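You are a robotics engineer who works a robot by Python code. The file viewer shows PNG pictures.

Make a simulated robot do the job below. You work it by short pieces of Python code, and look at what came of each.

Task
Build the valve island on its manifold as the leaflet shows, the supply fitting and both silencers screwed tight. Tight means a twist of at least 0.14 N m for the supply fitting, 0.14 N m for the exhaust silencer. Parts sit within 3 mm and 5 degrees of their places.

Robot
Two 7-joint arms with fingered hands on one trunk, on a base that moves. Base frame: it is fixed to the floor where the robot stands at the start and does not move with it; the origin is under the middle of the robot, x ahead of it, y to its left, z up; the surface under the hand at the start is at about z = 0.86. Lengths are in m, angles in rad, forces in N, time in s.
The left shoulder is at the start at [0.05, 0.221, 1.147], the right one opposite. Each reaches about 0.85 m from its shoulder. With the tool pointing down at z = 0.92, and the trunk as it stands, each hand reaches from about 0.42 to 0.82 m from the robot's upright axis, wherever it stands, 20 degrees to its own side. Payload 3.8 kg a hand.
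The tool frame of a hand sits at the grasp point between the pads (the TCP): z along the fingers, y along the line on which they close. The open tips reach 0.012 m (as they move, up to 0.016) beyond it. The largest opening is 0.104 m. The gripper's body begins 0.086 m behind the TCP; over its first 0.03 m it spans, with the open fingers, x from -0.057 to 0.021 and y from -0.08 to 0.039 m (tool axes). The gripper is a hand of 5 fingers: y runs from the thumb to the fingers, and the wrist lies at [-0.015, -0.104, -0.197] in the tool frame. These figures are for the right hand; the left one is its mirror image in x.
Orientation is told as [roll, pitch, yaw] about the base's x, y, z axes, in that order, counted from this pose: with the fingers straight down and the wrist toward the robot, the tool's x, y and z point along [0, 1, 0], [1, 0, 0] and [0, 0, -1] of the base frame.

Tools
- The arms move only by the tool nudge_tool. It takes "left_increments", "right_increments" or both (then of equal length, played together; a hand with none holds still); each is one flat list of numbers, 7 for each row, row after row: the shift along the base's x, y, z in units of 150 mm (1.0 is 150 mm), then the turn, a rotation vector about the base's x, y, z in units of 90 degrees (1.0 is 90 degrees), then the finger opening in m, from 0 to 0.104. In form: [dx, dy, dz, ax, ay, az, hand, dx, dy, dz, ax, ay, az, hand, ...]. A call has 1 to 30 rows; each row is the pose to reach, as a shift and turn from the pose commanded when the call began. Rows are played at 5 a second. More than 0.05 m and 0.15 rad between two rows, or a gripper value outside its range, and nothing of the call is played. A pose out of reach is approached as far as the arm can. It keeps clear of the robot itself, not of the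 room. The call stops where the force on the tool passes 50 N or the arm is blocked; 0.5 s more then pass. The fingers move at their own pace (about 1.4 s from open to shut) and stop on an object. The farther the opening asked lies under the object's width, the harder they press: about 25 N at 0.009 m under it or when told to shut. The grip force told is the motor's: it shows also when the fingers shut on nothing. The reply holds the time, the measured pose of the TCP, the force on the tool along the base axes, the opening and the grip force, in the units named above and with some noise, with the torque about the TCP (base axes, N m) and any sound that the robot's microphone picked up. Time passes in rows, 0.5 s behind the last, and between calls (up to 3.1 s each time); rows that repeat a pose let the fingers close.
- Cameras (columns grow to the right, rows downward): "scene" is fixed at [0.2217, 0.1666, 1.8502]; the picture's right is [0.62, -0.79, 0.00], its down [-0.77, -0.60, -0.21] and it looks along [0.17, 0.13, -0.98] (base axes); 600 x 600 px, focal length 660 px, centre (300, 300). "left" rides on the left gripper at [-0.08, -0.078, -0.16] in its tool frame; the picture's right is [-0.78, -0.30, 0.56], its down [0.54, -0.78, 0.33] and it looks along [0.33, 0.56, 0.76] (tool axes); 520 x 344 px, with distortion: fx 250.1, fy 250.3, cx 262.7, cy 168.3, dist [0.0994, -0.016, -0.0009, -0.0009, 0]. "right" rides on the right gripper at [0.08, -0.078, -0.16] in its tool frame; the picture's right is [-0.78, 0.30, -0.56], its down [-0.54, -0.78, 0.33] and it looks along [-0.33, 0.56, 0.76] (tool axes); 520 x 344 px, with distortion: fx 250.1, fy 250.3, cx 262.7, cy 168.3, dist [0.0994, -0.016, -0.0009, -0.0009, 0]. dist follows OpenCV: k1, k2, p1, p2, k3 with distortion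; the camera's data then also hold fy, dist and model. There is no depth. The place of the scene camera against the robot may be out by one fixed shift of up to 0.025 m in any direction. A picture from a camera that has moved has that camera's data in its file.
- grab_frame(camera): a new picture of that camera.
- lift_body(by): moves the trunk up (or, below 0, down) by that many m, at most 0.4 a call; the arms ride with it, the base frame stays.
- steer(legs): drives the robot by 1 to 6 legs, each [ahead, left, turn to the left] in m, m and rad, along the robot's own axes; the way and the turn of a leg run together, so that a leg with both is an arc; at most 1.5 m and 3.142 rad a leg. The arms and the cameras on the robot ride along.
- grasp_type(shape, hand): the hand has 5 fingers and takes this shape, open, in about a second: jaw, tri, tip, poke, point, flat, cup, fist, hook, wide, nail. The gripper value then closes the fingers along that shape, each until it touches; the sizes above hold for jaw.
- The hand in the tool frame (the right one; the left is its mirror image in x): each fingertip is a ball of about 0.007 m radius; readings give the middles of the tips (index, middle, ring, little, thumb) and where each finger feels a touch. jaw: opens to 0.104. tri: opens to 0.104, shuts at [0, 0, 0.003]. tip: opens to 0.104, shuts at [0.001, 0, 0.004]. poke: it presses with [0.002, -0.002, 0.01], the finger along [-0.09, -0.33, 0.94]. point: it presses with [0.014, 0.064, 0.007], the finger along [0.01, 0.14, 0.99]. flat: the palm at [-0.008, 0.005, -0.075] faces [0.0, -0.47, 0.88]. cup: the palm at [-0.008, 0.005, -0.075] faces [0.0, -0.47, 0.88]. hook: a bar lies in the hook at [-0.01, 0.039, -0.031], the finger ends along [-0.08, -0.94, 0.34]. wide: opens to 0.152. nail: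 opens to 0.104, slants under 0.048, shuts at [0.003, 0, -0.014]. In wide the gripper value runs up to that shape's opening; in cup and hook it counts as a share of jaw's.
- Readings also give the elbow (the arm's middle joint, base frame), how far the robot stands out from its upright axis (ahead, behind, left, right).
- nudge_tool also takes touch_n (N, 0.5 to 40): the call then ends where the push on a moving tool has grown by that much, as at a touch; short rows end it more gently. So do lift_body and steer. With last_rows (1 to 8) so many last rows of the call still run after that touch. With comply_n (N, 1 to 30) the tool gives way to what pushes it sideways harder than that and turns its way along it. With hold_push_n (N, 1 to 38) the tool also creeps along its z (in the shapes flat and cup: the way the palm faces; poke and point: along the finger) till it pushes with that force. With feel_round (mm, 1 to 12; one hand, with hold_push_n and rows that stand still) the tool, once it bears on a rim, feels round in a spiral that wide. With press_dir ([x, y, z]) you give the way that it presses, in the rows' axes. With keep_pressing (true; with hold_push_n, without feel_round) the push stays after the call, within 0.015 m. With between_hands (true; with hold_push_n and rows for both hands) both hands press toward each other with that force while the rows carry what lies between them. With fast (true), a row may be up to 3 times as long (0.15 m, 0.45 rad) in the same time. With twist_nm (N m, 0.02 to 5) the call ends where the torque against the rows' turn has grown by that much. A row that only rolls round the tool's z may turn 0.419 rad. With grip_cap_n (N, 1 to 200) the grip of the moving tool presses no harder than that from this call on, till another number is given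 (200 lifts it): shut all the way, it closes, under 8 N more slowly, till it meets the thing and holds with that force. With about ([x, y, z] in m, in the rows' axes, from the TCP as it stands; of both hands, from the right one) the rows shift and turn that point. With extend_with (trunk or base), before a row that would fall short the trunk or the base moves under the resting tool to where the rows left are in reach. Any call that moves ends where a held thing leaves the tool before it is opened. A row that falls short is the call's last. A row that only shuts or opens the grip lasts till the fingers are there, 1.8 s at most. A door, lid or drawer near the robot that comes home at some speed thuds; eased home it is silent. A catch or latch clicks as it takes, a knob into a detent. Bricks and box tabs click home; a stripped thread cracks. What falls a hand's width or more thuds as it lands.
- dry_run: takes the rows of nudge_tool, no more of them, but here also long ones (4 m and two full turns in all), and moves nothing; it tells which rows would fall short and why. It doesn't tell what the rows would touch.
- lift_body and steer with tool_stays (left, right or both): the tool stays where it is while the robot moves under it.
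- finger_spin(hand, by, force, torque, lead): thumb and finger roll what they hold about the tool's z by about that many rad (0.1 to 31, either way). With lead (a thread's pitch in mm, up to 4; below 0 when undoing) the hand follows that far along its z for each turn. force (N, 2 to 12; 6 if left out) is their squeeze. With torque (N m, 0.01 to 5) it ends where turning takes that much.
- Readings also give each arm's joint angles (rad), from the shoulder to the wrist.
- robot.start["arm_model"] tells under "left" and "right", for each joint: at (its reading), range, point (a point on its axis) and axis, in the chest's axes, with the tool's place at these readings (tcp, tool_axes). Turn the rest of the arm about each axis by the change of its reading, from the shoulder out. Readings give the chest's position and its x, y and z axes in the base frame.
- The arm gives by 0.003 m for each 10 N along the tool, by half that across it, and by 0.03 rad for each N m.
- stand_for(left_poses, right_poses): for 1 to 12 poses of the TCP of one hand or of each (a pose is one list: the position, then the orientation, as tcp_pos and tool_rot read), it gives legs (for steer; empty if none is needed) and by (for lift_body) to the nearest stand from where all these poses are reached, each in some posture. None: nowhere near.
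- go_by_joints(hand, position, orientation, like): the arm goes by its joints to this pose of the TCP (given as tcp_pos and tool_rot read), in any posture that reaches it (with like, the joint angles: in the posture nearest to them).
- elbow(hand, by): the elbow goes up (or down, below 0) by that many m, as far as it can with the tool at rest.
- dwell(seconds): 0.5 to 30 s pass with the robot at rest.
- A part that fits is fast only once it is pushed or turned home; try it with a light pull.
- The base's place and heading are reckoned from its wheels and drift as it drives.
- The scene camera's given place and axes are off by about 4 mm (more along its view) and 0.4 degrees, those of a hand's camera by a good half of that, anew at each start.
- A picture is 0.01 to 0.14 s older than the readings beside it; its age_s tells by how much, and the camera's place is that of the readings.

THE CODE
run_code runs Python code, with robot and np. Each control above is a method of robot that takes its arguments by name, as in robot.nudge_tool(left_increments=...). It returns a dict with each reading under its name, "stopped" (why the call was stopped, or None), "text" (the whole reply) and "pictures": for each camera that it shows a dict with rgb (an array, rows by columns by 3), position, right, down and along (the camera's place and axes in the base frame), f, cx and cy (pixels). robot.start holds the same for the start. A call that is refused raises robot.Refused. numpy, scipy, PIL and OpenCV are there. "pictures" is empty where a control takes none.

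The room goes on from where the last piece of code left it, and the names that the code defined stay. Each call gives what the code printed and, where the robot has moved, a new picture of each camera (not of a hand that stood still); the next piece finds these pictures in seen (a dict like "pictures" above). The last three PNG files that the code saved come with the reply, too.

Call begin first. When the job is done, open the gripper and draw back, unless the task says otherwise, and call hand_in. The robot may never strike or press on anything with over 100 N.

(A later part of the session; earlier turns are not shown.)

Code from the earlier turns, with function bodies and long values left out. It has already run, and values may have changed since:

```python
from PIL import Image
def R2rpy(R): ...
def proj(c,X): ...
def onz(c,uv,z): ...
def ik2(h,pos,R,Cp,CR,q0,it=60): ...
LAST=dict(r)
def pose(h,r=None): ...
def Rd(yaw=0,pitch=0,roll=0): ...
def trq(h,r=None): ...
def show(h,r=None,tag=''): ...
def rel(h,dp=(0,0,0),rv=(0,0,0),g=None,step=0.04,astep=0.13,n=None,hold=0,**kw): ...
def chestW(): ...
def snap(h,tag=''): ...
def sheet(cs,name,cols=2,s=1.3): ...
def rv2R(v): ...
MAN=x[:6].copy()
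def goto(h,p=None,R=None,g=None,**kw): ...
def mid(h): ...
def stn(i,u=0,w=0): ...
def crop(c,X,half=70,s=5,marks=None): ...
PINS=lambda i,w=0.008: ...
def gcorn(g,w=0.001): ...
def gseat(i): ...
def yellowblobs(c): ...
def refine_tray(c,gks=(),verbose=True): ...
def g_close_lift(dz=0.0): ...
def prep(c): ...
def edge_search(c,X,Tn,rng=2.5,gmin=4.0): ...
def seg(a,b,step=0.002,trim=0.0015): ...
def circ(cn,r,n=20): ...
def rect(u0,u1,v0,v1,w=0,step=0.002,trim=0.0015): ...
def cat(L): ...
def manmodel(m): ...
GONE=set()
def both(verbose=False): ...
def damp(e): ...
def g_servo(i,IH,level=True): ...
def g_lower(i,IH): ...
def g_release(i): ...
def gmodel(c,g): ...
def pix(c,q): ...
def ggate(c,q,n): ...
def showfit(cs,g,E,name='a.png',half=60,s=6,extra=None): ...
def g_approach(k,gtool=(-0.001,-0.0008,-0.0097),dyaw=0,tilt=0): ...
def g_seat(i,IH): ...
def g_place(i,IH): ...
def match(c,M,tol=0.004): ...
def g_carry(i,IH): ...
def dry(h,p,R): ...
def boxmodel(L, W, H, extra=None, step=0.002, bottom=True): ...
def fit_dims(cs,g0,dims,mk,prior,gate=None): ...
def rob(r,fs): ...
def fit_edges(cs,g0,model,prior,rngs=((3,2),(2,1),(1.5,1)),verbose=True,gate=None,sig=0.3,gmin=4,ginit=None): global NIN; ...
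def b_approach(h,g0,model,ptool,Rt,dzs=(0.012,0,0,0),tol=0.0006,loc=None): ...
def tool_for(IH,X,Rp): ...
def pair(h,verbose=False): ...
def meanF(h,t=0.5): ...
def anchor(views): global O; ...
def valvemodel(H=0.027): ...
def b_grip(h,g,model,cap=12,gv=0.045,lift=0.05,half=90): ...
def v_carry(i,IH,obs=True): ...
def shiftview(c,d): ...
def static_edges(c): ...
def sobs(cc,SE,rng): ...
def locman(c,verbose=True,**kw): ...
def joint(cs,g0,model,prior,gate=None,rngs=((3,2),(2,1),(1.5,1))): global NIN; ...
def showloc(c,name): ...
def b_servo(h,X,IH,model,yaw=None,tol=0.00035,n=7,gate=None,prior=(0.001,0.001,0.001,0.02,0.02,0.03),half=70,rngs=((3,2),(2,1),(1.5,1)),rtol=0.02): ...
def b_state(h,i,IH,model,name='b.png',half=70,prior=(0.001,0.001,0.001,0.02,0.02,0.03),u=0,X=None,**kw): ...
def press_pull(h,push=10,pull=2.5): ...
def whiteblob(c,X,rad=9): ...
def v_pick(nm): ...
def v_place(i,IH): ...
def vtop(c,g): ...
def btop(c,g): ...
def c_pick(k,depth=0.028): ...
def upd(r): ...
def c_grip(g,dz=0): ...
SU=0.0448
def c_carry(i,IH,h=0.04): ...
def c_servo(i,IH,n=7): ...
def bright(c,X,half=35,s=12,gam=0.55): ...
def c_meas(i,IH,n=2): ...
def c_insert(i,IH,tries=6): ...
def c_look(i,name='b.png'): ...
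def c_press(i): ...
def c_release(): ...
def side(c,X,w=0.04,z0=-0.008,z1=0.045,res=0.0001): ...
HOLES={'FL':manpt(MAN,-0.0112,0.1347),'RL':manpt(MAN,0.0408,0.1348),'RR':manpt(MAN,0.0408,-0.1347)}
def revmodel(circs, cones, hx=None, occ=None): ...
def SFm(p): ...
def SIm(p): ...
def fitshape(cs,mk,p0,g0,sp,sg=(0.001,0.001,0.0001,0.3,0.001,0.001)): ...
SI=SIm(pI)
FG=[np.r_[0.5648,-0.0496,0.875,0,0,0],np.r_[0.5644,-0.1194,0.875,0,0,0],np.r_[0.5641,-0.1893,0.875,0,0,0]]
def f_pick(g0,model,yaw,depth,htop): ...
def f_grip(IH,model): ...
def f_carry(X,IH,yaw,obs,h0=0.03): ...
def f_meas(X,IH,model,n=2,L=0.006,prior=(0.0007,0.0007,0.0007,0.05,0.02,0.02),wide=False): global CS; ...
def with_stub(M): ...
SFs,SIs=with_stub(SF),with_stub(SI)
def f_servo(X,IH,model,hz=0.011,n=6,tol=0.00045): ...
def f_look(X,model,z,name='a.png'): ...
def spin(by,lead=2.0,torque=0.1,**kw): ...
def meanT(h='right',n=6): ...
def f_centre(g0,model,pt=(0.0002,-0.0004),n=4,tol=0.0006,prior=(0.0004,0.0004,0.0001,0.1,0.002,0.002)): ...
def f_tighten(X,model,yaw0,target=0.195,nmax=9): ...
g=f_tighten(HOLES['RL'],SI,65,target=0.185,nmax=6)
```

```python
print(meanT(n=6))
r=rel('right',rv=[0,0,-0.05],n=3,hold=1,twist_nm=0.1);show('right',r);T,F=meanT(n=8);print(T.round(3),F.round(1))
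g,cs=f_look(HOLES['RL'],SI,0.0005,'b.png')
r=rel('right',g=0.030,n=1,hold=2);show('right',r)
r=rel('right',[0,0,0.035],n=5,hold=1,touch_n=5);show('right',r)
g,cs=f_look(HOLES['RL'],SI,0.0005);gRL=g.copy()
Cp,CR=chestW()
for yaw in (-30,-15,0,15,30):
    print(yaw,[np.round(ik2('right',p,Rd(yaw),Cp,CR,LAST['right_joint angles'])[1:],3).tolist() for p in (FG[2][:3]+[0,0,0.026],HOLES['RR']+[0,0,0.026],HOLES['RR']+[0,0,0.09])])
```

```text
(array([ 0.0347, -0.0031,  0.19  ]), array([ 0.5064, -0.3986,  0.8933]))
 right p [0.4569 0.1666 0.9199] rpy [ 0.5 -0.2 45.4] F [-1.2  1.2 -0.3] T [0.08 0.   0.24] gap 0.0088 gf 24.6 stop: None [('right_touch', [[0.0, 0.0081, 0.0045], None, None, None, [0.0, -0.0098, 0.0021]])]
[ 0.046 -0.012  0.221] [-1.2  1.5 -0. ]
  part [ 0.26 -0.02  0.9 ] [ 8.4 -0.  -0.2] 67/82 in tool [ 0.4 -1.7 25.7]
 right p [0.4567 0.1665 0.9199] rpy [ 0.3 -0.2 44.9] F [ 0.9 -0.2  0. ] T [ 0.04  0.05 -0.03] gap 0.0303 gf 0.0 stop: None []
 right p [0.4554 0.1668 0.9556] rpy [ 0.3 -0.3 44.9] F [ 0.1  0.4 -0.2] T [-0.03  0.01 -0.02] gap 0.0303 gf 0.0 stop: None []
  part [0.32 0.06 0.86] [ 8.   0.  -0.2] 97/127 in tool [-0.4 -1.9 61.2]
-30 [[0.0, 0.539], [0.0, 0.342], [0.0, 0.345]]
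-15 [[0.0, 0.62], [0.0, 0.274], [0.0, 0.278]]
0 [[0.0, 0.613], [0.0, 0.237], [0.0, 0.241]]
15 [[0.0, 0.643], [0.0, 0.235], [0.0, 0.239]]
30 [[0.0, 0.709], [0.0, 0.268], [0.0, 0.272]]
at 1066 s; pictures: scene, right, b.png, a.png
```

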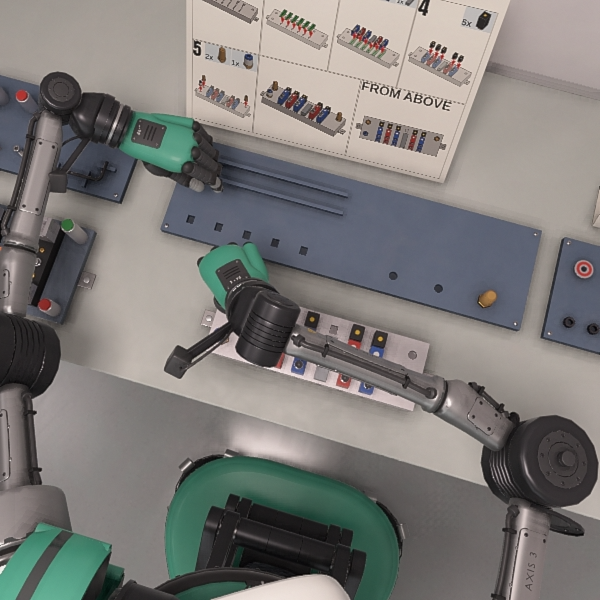

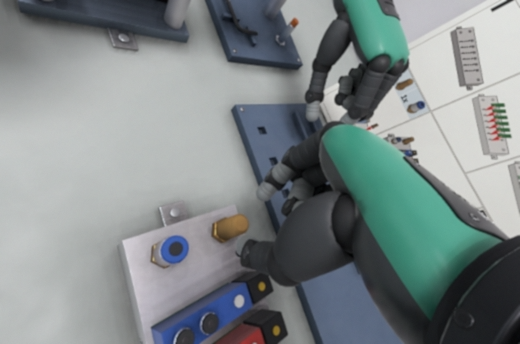

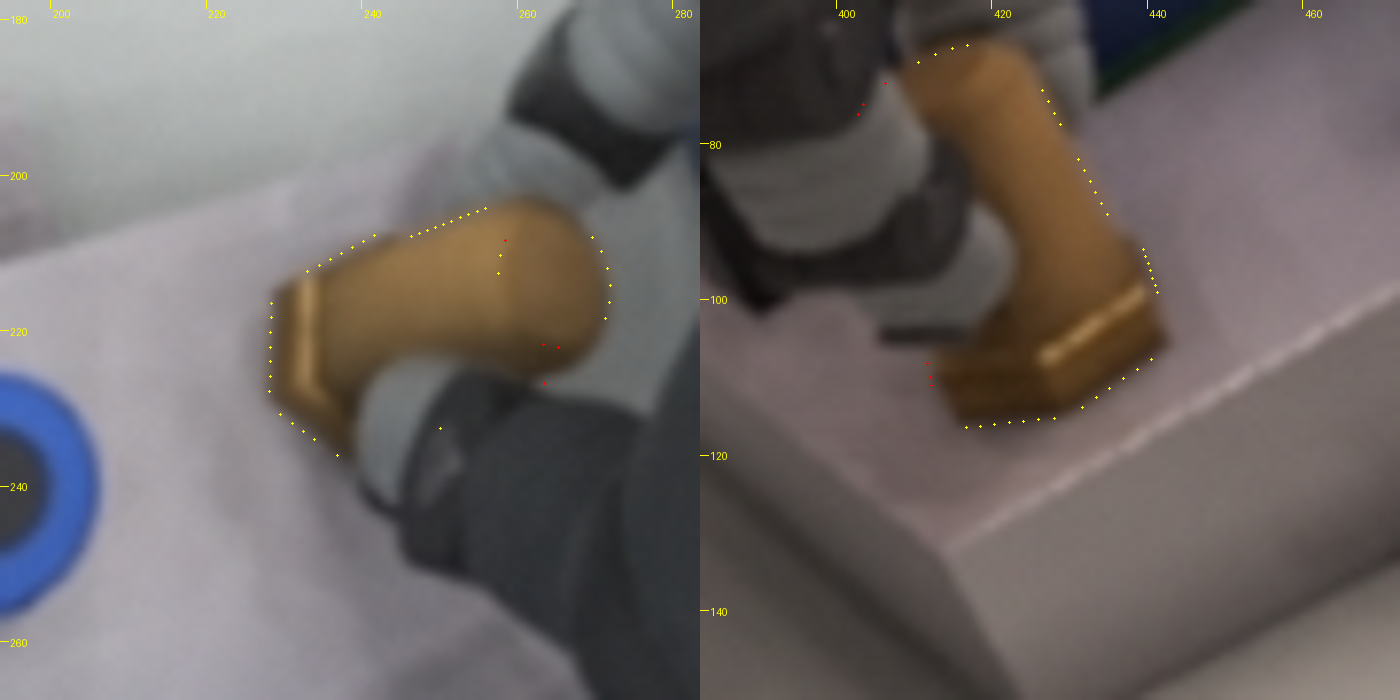

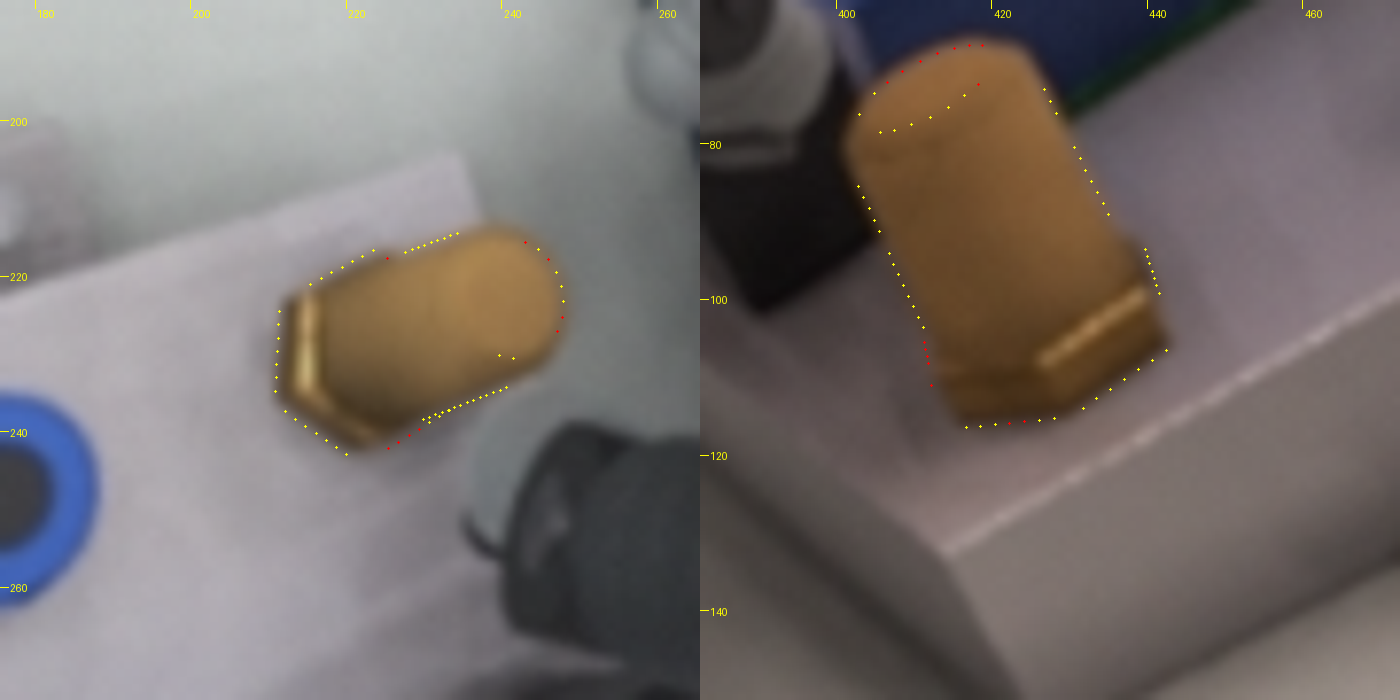

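```python
rel('right',[0,0,0.04],n=2)
goto('right',[0.52,0.0,0.995],Rd(50))
goto('right',[0.5641,-0.1893,0.995],Rd(50))
goto('left',[0.607,-0.02,0.955],Rd(-90,-25))
g,IH=f_pick(FG[2],SI,50,0.026,0.038)
g,IH=f_centre(FG[2],SI,pt=(0.0002,-0.0006))
cl=snap('left');Image.fromarray(crop(cl,FG[2][:3]+[0,0,0.02],60,6)).save('b.png')
```

```text
in tool [-1.1  0.4 54.4] 55/71 [0.3 0.1 0. ]
in tool [-0.3  0.3 52.7] 53/68 [0.3 0.1 0. ]
in tool [ 0.2 -1.  34.1] 47/62 [ 0.2  0.2 -0. ]
in tool [-1.1 -1.  28.7] 50/67 [0.2 0.1 0. ]
in tool [-0.  -0.4 27.4] 48/65 [ 0.3  0.2 -0. ]
in tool [ 1.  -0.2 25.6] 44/62 [0.2 0.2 0. ]
[[-0.0005  0.0243  0.0039]
 [ 0.0001 -0.025   0.0031]] [1.253, 0.96, -1.098, 1.662, 1.492, -1.054, -0.283]
in tool [ 1.  -0.2 25.5] 43/59
in tool [ 1.1 -0.1 25.8] 40/57
in tool [ 0.5 -0.7 25.7] 47/62
at 1079 s; pictures: scene, right, left, a.png, b.png
```

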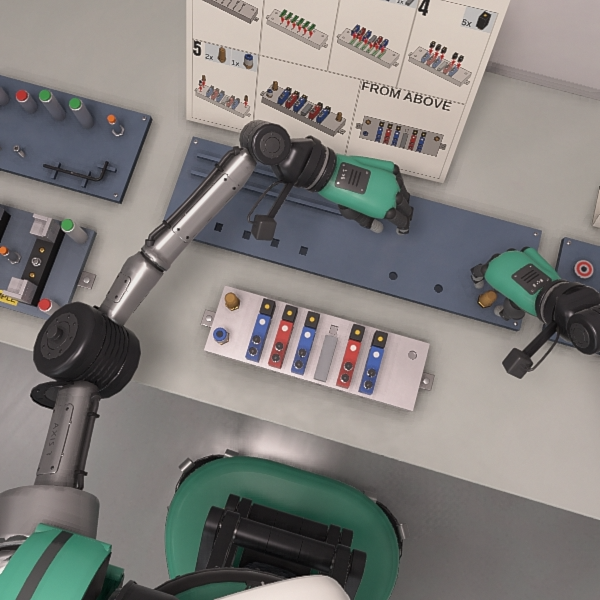

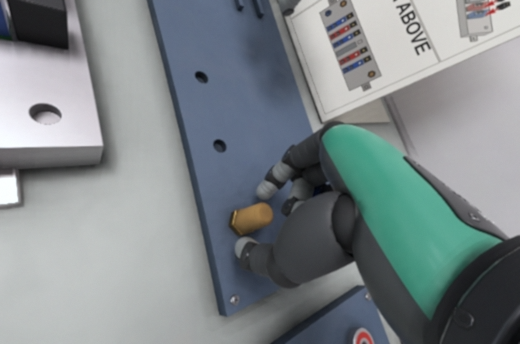

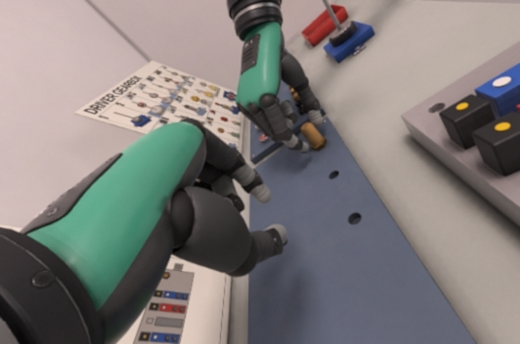

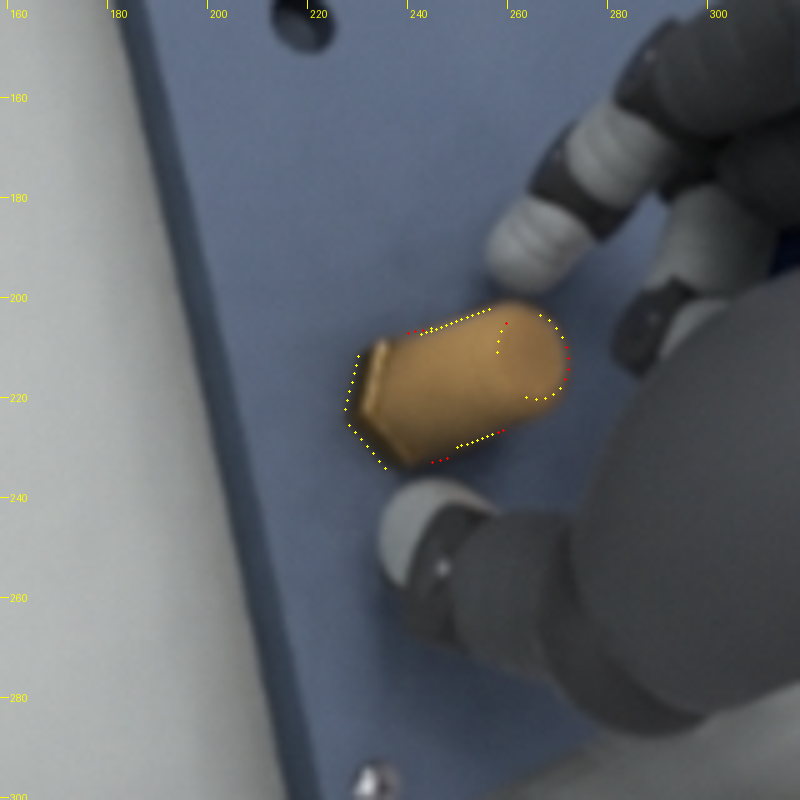

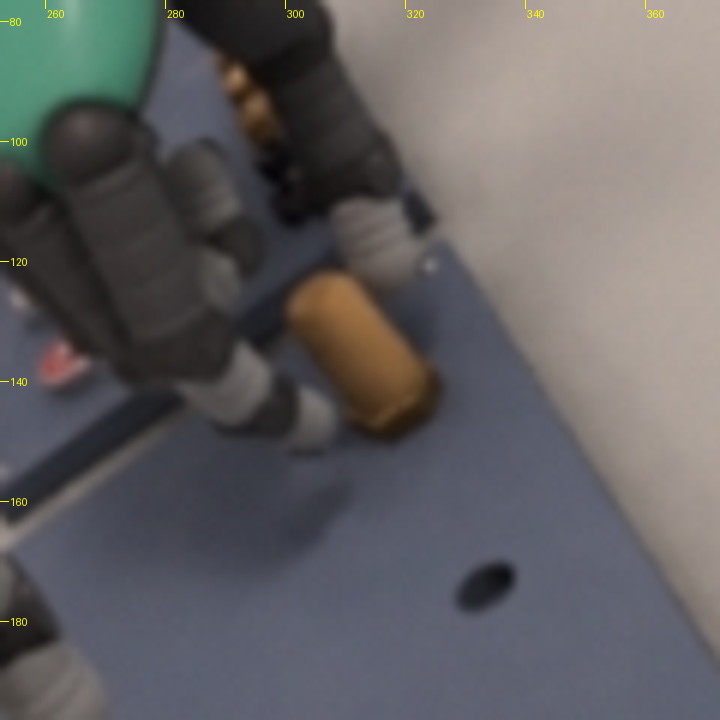

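```python
IH,ok=f_grip(IH,SI);print(ok)
if ok:
    X=HOLES['RR'];p0,_=pose('right');rel('right',[0,0,0.985-p0[2]],n=3)
    R=Rd(25);Rp=R@IH[1];R=rv2R(np.cross(Rp[:,2],[0,0,1])*0.7)@R;p=X+[0,0,0.02]-R@IH[0]
    goto('right',[p[0],-0.17,0.985],R,step=0.02)
    goto('right',[p[0],p[1],0.985],R,step=0.02)
    goto('right',p,R,hold=2,step=0.015)
    goto('left',X+[0.155,0.03,0.055],Rd(-90,-28),hold=2)
    o,IH,g=f_meas(X,IH,SIs,wide=True,L=0.008)
    o,IH,g=f_servo(X,IH,SIs);show('right');print(LAST.get('right_touch'),LAST['right_joint angles'])
```

```text
right p [ 0.5664 -0.1892  0.9028] rpy [ 0.1  0.1 49.9] F [ 0.2 -0.9  0.4] T [ 0.04 -0.01  0.  ] gap 0.0129 gf 6.9 stop: None [('right_touch', [[0.0015, 0.0081, 0.0048], None, None, None, [-0.0001, -0.0092, 0.0028]])]
[[ 0.0005  0.0126  0.0033]
 [ 0.0002 -0.0155  0.0036]]
 right p [ 0.5651 -0.188   0.9152] rpy [ 0.1  0.1 49.9] F [ 0.2 -0.5 -1. ] T [-0.03 -0.01  0.  ] gap 0.0124 gf 6.8 stop: None [('right_touch', [[0.0014, 0.0081, 0.0042], None, None, None, [-0.0005, -0.009, 0.0034]])]
 right p [ 0.5653 -0.1898  0.9367] rpy [ 0.1  0.1 49.9] F [0.1 0.4 0.1] T [-0.01  0.    0.04] gap 0.0111 gf 6.8 stop: None [('right_touch', [[0.0014, 0.0089, 0.0039], None, None, None, [0.001, -0.009, 0.0027]])]
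left edges 73 / 78 shift [-0.5  0.1 -0.3 -0.5  0.2 -0.2]
right edges 40 / 50 shift [-0.2  0.7  0.   0.2  0.1 -0.3]
[ 0.8 -0.8 26. ] [ 1.1 -0.1 -1.3] 76/83
True
  stub off [-1.81 -2.91 19.67] fix tilt [ 0.6 -1.2] yaw -23.7 71/96 inhand [ 1.  -1.  25.3]
  stub off [-1.81 -2.8  19.74] fix tilt [ 0.4 -1.2] yaw -24.2 73/97 inhand [ 1.1 -0.9 25.3]
  stub off [-0.06  0.11 11.64] fix tilt [ 0.6 -0.6] yaw -24.7 66/82 inhand [ 0.9 -1.1 25.3]
 right p [ 0.4555 -0.1046  0.93  ] rpy [ 0.2 -0.9 25.3] F [ 0.2  0.3 -0.2] T [ 0.01 -0.   -0.03] gap 0.012 gf 7.7 stop: None 
[[0.0007, 0.0086, 0.0041], None, None, None, [-0.0002, -0.009, 0.0029]] [1.292, 1.018, -1.185, 2.274, 0.951, -1.243, 0.803]
at 1092 s; pictures: scene, right, left, a.png
```

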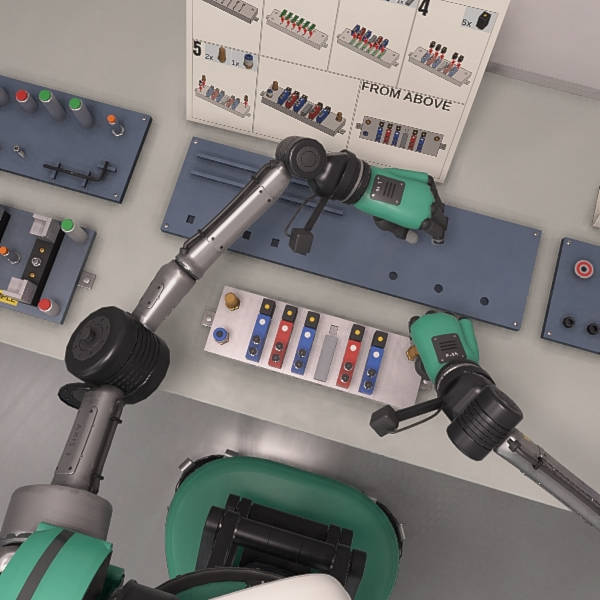

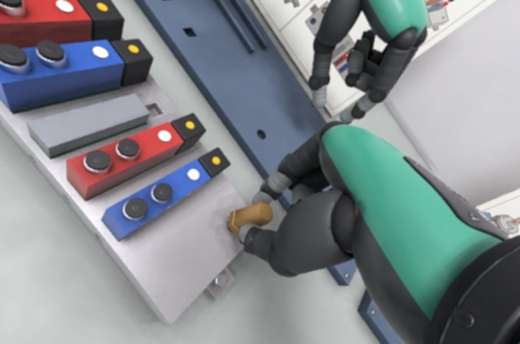

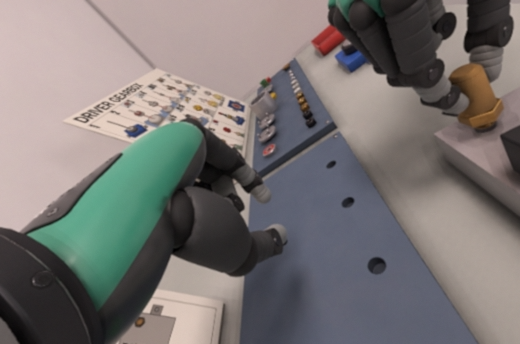

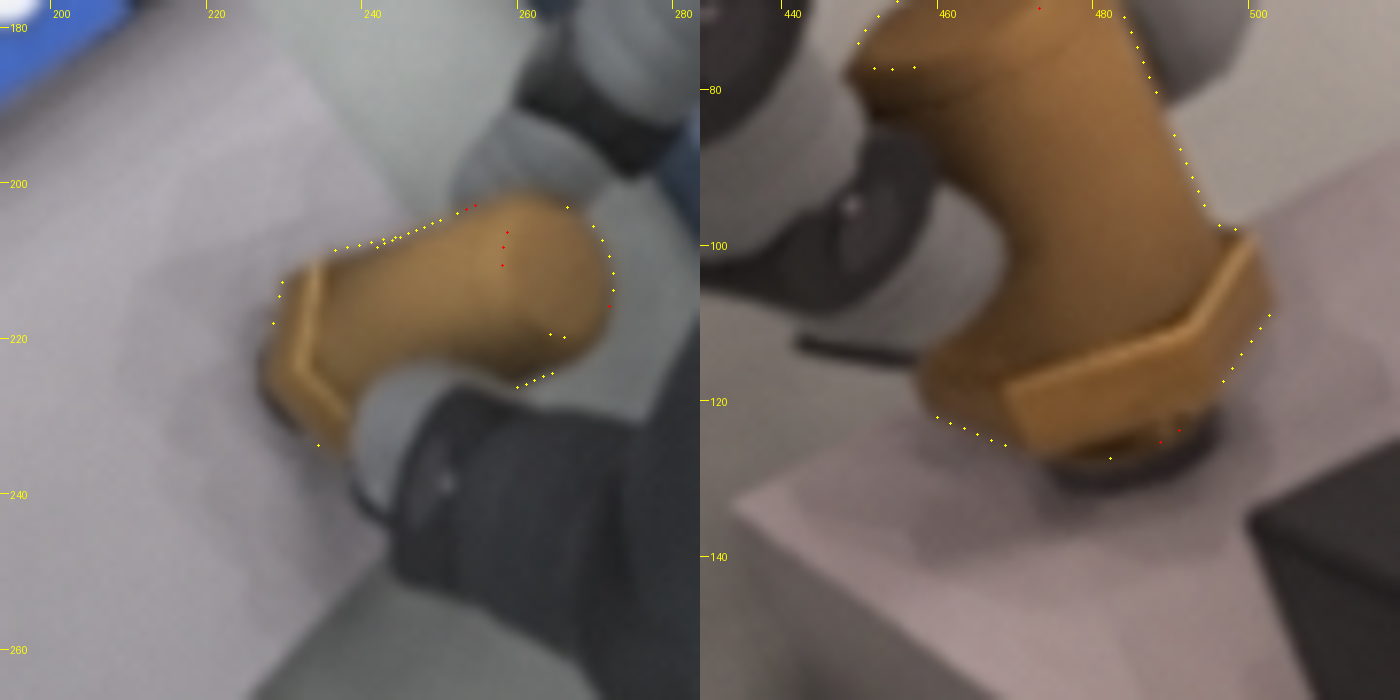

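```python
X=HOLES['RR']
r=rel('right',[0,0,-0.010],n=12,touch_n=2.5);show('right',r)
o,IH,g=f_meas(X,IH,SI,L=0.008);print(meanF('right'))
if o[2]<0.0069 and np.abs(o[:2]).max()<0.0007:
    GONE.add(9)
    r=spin(3.0,lead=2.5,torque=0.1)
    g,cs=f_look(X,SI,0.005,'b.png')
```

```text
right p [ 0.4556 -0.1044  0.9254] rpy [ 0.2 -0.9 25.3] F [ 0.3 -1.   0.6] T [-0.04 -0.    0.06] gap 0.0121 gf 6.8 stop: stopped in row 9 (right hand): the force on the tool changed by as much as was asked; the commanded pose now lies on the row's line, as far along as the tool got [('right_touch', [[0.0012, 0.0081, 0.0039], None, None, None, [-0.0007, -0.0097, 0.0032]])]
  stub off [-0.06 -0.49  6.61] fix tilt [ 0.6 -0.2] yaw -22.5 65/86 inhand [ 0.7 -1.2 25.1]
[ 0.0608 -1.0585  1.29  ]
['time_s: 1105.2', 'fingers rolled: 3.002', 'strokes: 5']
 right p [ 0.4552 -0.1048  0.9238] rpy [ 0.2 -1.  25.3] F [-0.2  0.7  0. ] T [-0.01  0.    0.02] gap 0.0195 gf 0.0 stop: None []
  part [0.28 0.   5.47] [-7.1 -0.4  0.1] 76/101 in tool [ 0.5 -1.4 25.2]
at 1105 s; pictures: scene, right, a.png, b.png
```

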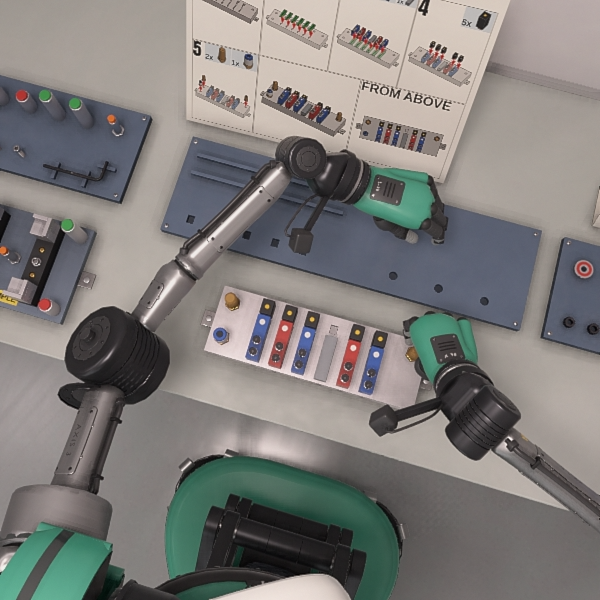

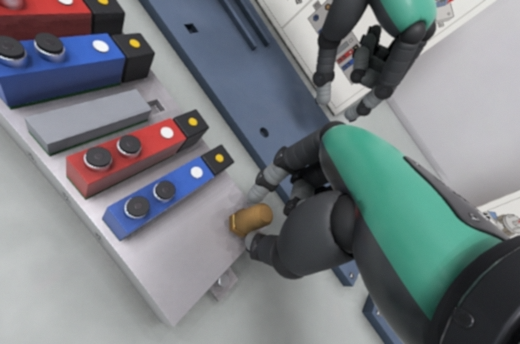

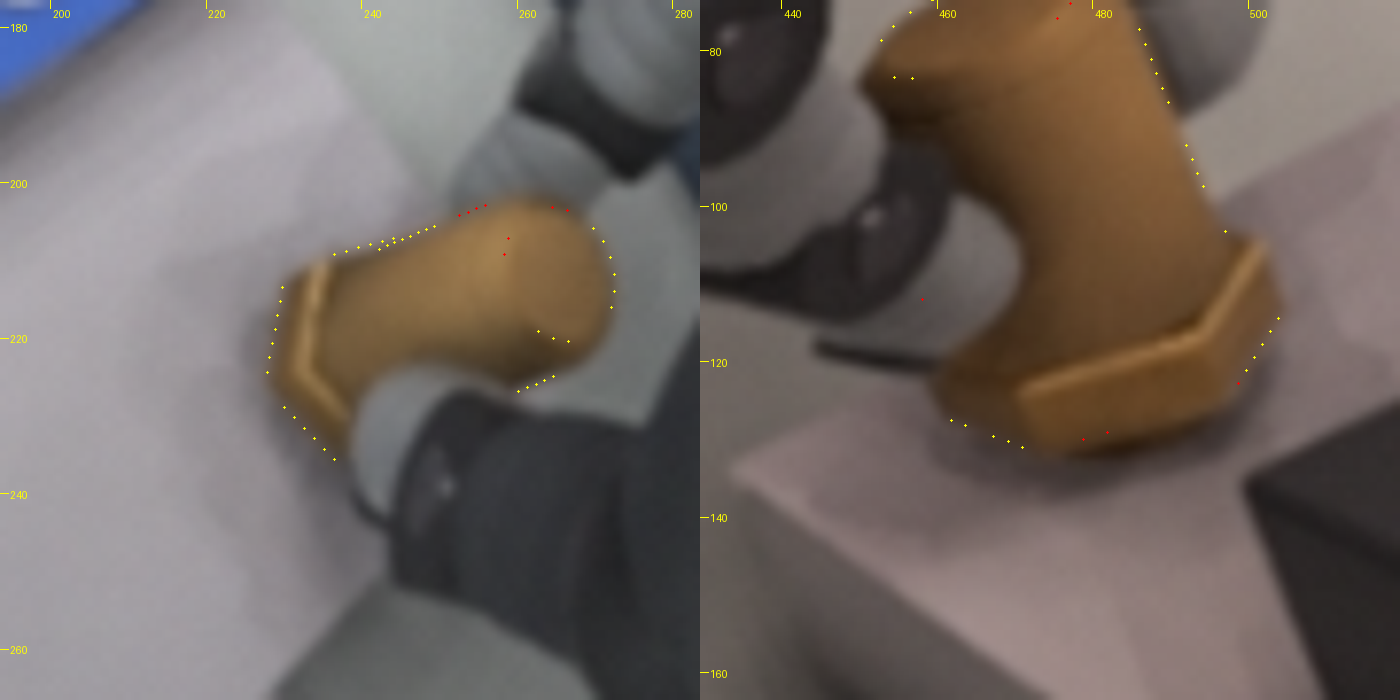

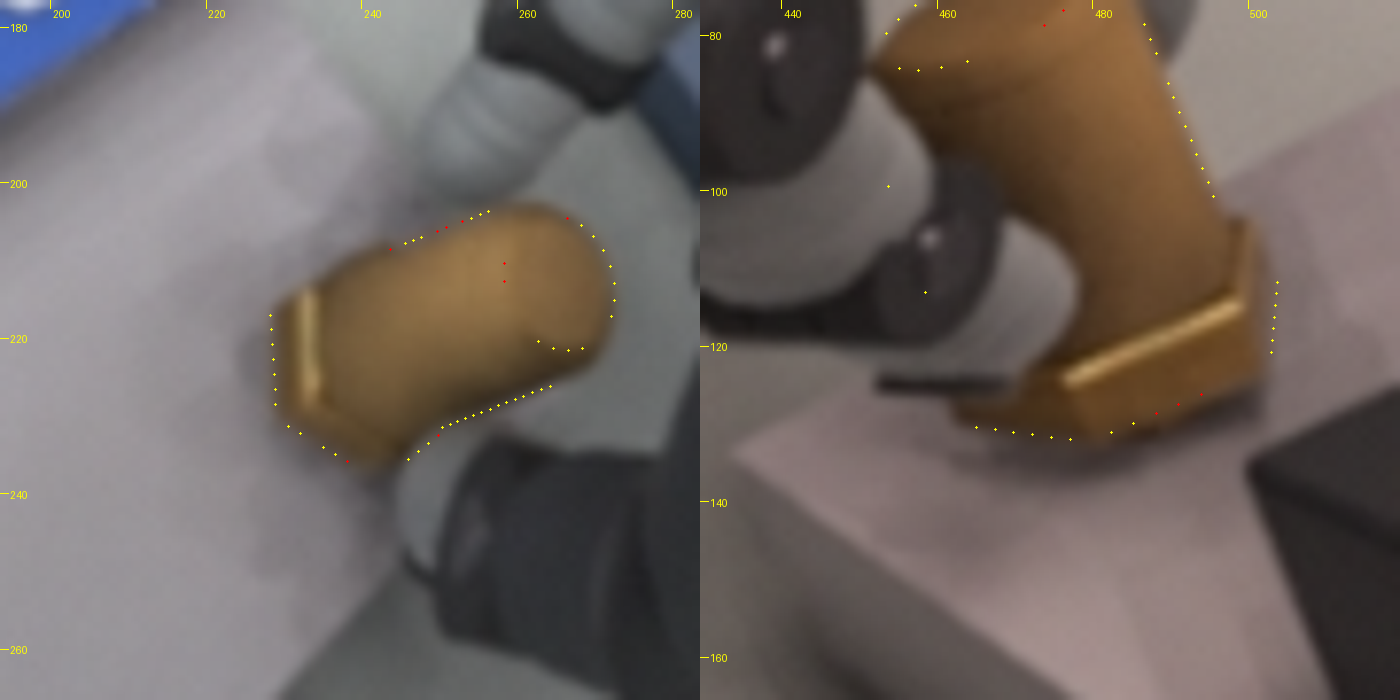

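```python
r=spin(12.3,lead=2.5,torque=0.1)
g,cs=f_look(X,SI,0.001)
```

```text
['time_s: 1162.1', 'fingers rolled: 11.938', 'strokes: 16', 'stopped: the twist at the wrist rose to the torque asked for']
 right p [ 0.4557 -0.1036  0.9198] rpy [ 0.  -1.1 44.4] F [-0.2  0.3  0.4] T [ 0.02 -0.03  0.02] gap 0.0369 gf 0.1 stop: the twist at the wrist rose to the torque asked for []
  part [ 0.32 -0.11  0.88] [-4.5 -0.2  0.1] 75/90 in tool [ 0.2 -1.1 25.4]
at 1162 s; pictures: scene, right, a.png
```

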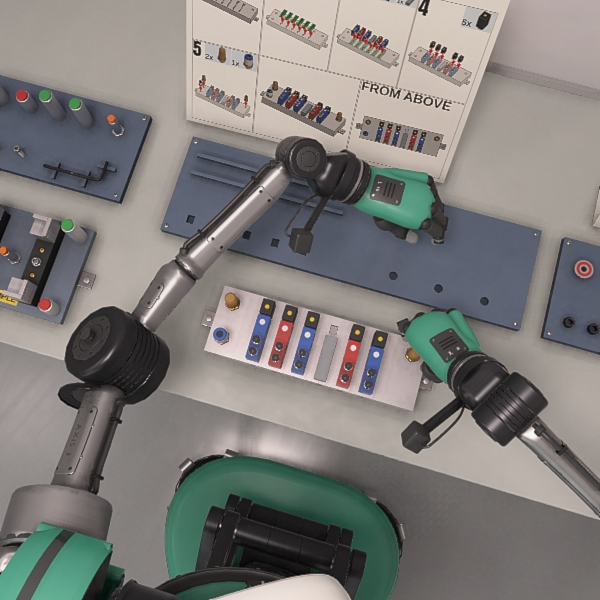

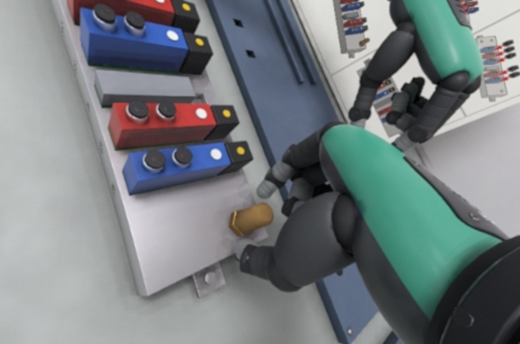

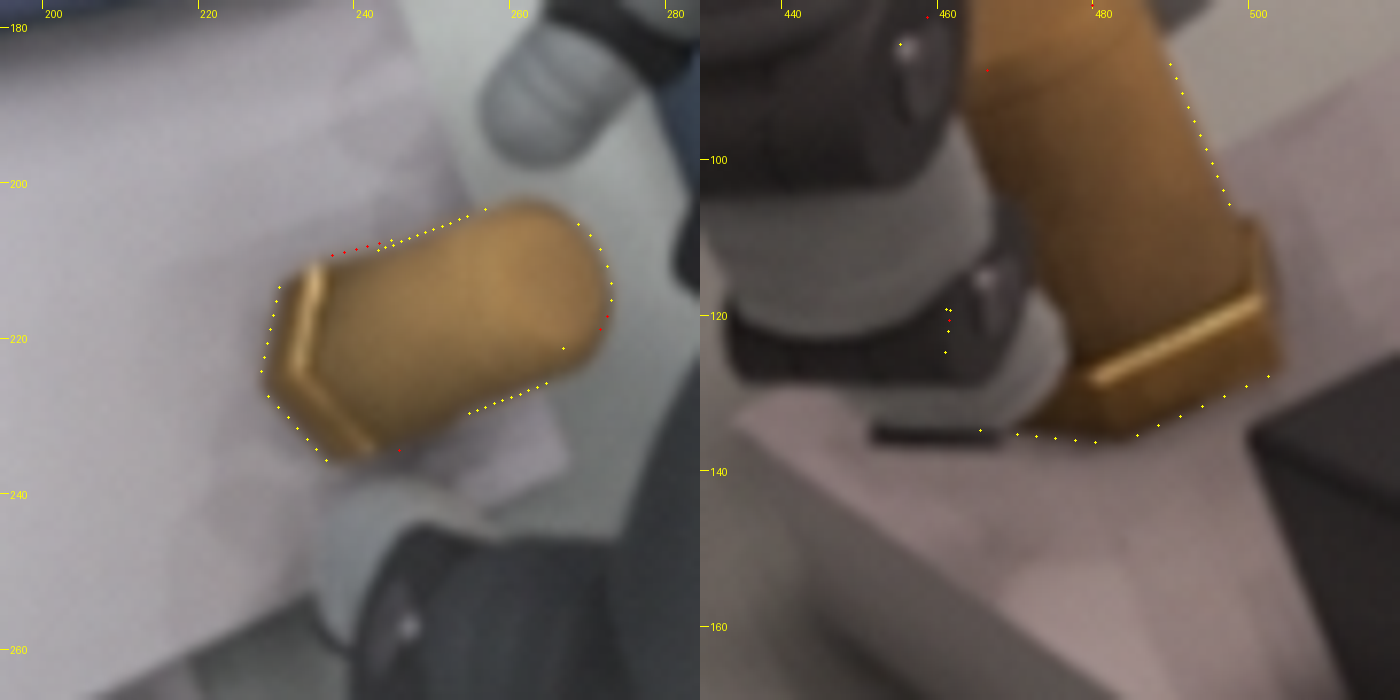

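```python
g=f_tighten(X,SI,40,target=0.195,nmax=7)
print(meanT(n=8))
```

```text
part [ 0.2  -0.14  1.05] [53.7 -0.1  0.1] 72/94 in tool [-0.6 -0.9 25.2]
in tool [-0.6 -0.8 25.2] 49/60
in tool [ 0.6 -0.7 25.7] 42/55
 right p [ 0.4555 -0.105   0.9187] rpy [ 0.1 -1.2 40.2] F [-1.7 -1.8  0.6] T [ 0.05 -0.01  0.03] gap 0.0132 gf 24.7 stop: None [('right_touch', [[0.0006, 0.009, 0.0035], None, None, None, [-0.0004, -0.0085, 0.0032]])]
0 yaw 37.0 T first 0.05 mean [0.    0.008 0.062] [-3.2 -0.   0.1] 0.0131 None None
1 yaw 33.4 T first 0.07 mean [0.008 0.021 0.115] [-2.7 -0.5  0.8] 0.0126 None None
2 yaw 30.3 T first 0.13 mean [0.014 0.016 0.143] [-2.8 -1.   0. ] 0.0124 None None
3 yaw 26.8 T first 0.15 mean [-0.002  0.014  0.168] [-1.3 -0.2  0.8] 0.0122 None None
4 yaw 23.4 T first 0.20 mean [-0.007  0.008  0.225] [-0.9  0.2 -0. ] 0.0122 None None
  part [ 0.23 -0.24  0.98] [-14.7  -0.5   0.8] 70/93 in tool [ 0.4 -0.6 25.2]
[[0.0007, 0.0089, 0.0038], None, None, None, [0.0009, -0.0091, 0.0022]]
(array([ 0.0051, -0.0007,  0.2062]), array([-0.8926,  0.1987,  0.1138]))
at 1186 s; pictures: scene, right, a.png, b.png
```

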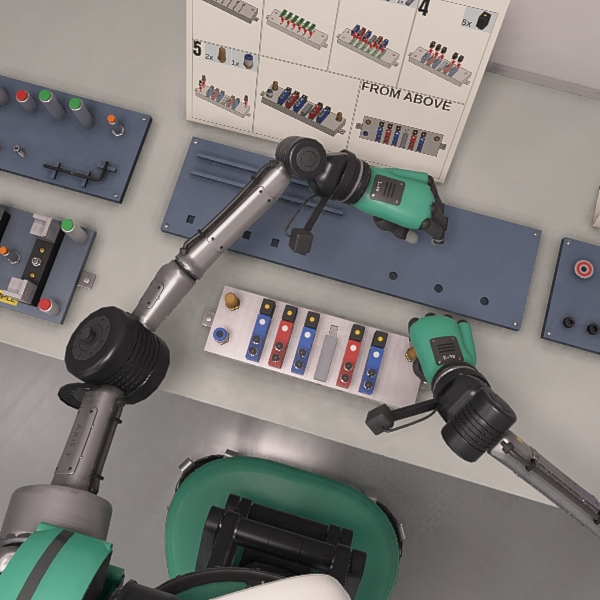

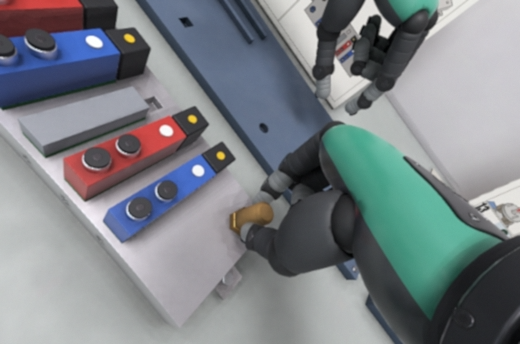

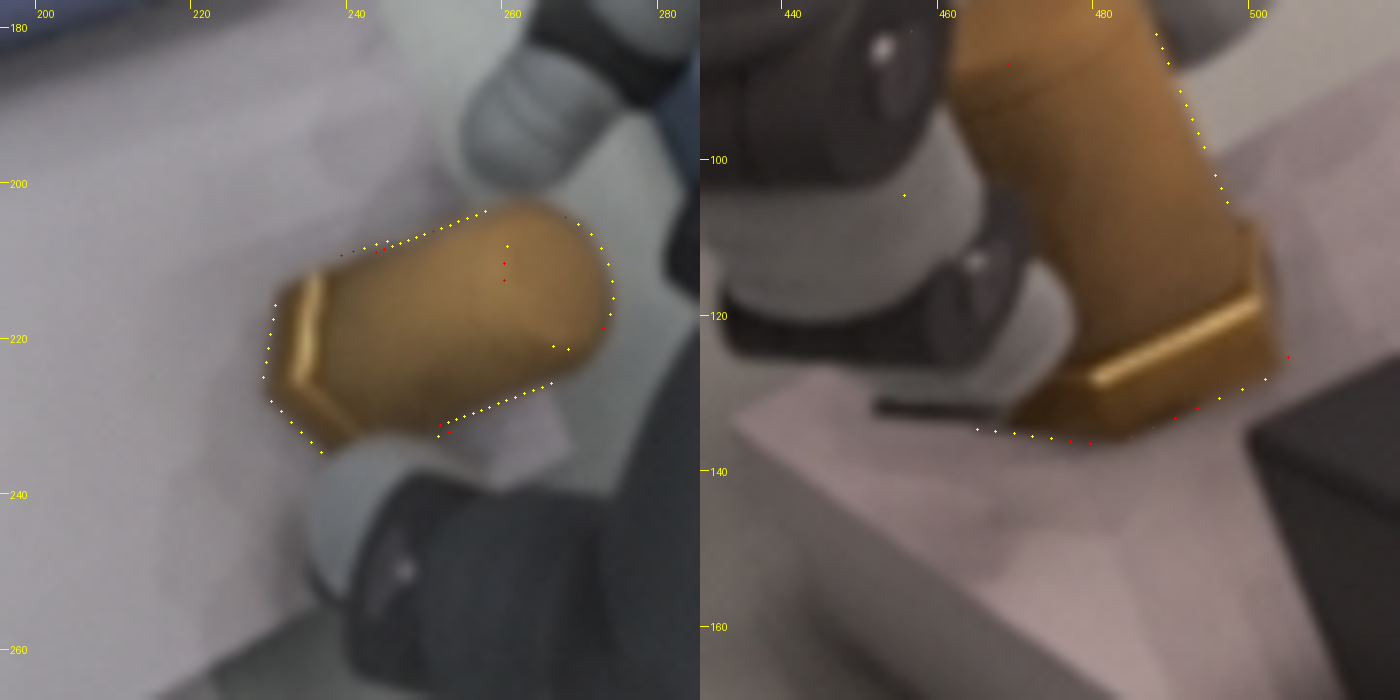

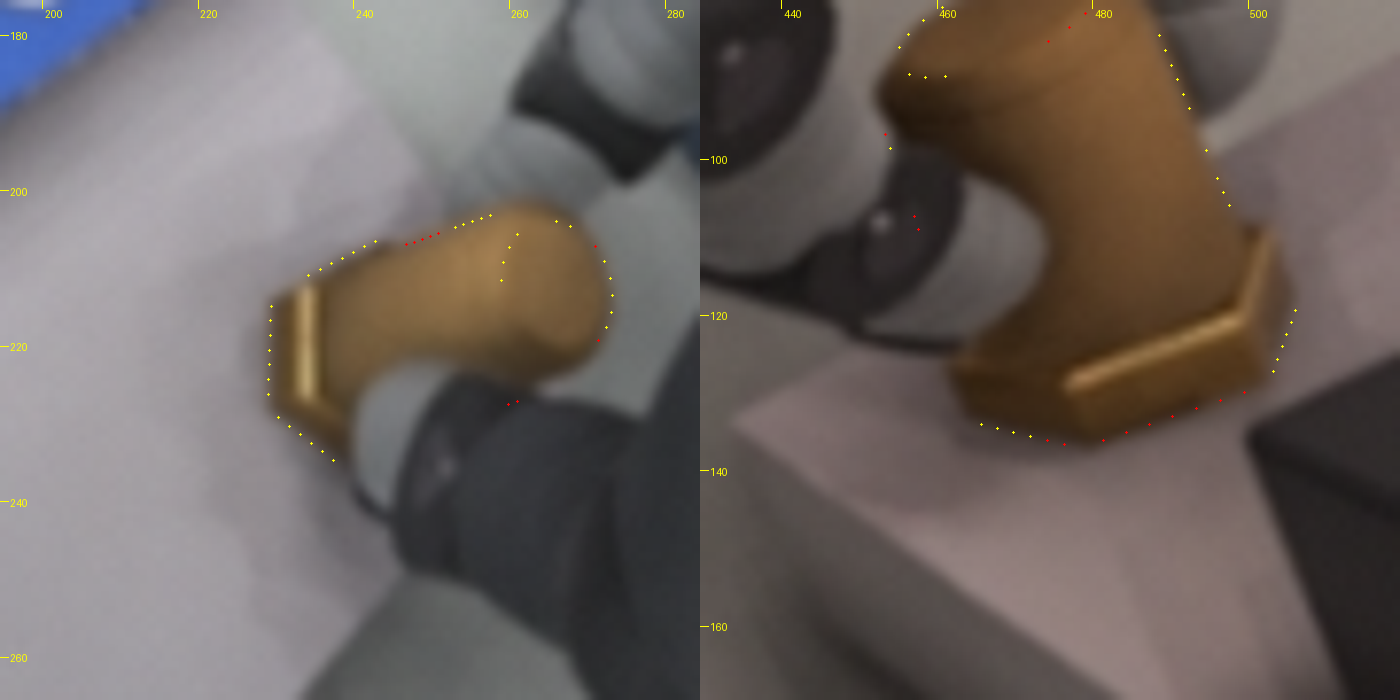

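```python
r=rel('right',g=0.032,n=1,hold=2);show('right',r)
r=rel('right',[0,0,0.04],n=5,hold=1,touch_n=5);show('right',r)
g,cs=f_look(X,SI,0.0005);gRR=g.copy()
rel('right',[0,0,0.05],n=2)
goto('left',[0.56,0.12,1.0],Rd(-90,-15))
goto('left',[0.48,0.15,1.0],Rd(-90,-5),hold=2)
goto('right',[0.49,-0.09,1.0],Rd(60),step=0.03)
goto('right',[0.49,-0.09,1.0],Rd(88,-5),hold=2)
cs=both(True)
sheet(cs,'b.png',s=1.6)
for i in (1,2,3,5,6):
    ob=[]
    for c in cs:
        b=yellowblobs(c);d=np.linalg.norm(b[:,:2]-proj(c,stn(i,SU,0.030)),axis=1)
        if d.min()<4: ob.append((c,b[d.argmin(),:2]))
    print('plug',i,[((onz(c,u,MAN[2]+0.0302)-stn(i,SU,0.0302))*1000).round(1).tolist() for c,u in ob])
```

```text
right p [ 0.4553 -0.1025  0.9195] rpy [ 0.2 -1.  23. ] F [0.  0.1 0.1] T [-0.01 -0.03  0.06] gap 0.0343 gf 0.0 stop: None []
 right p [ 0.4531 -0.1038  0.9591] rpy [ 0.3 -1.1 23. ] F [-0.  -0.3 -0.2] T [ 0.02 -0.02  0.01] gap 0.0343 gf 0.0 stop: None []
  part [ 0.19 -0.12  1.05] [-13.6   0.    0. ] 101/128 in tool [-0.3 -0.5 64.6]
left edges 311 / 382 shift [ 0.7 -0.9  0.5  0.   0.  -0.1]
right edges 349 / 411 shift [ 0.6 -0.8  0.1  0.1 -1.3  0.1]
plug 1 [[[0.1, -0.6, 0.0]], [[0.0, 1.1, 0.0]]]
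plug 2 [[[0.1, -0.7, 0.0]], [[-0.1, 1.1, 0.0]]]
plug 3 [[[0.2, -0.7, 0.0]], [[0.0, 0.8, 0.0]]]
plug 5 [[[0.1, -0.8, 0.0]], [[0.1, 0.6, 0.0]]]
plug 6 [[[-0.0, -1.1, 0.0]], [[0.1, 0.6, 0.0]]]
at 1196 s; pictures: scene, right, left, a.png, b.png
```

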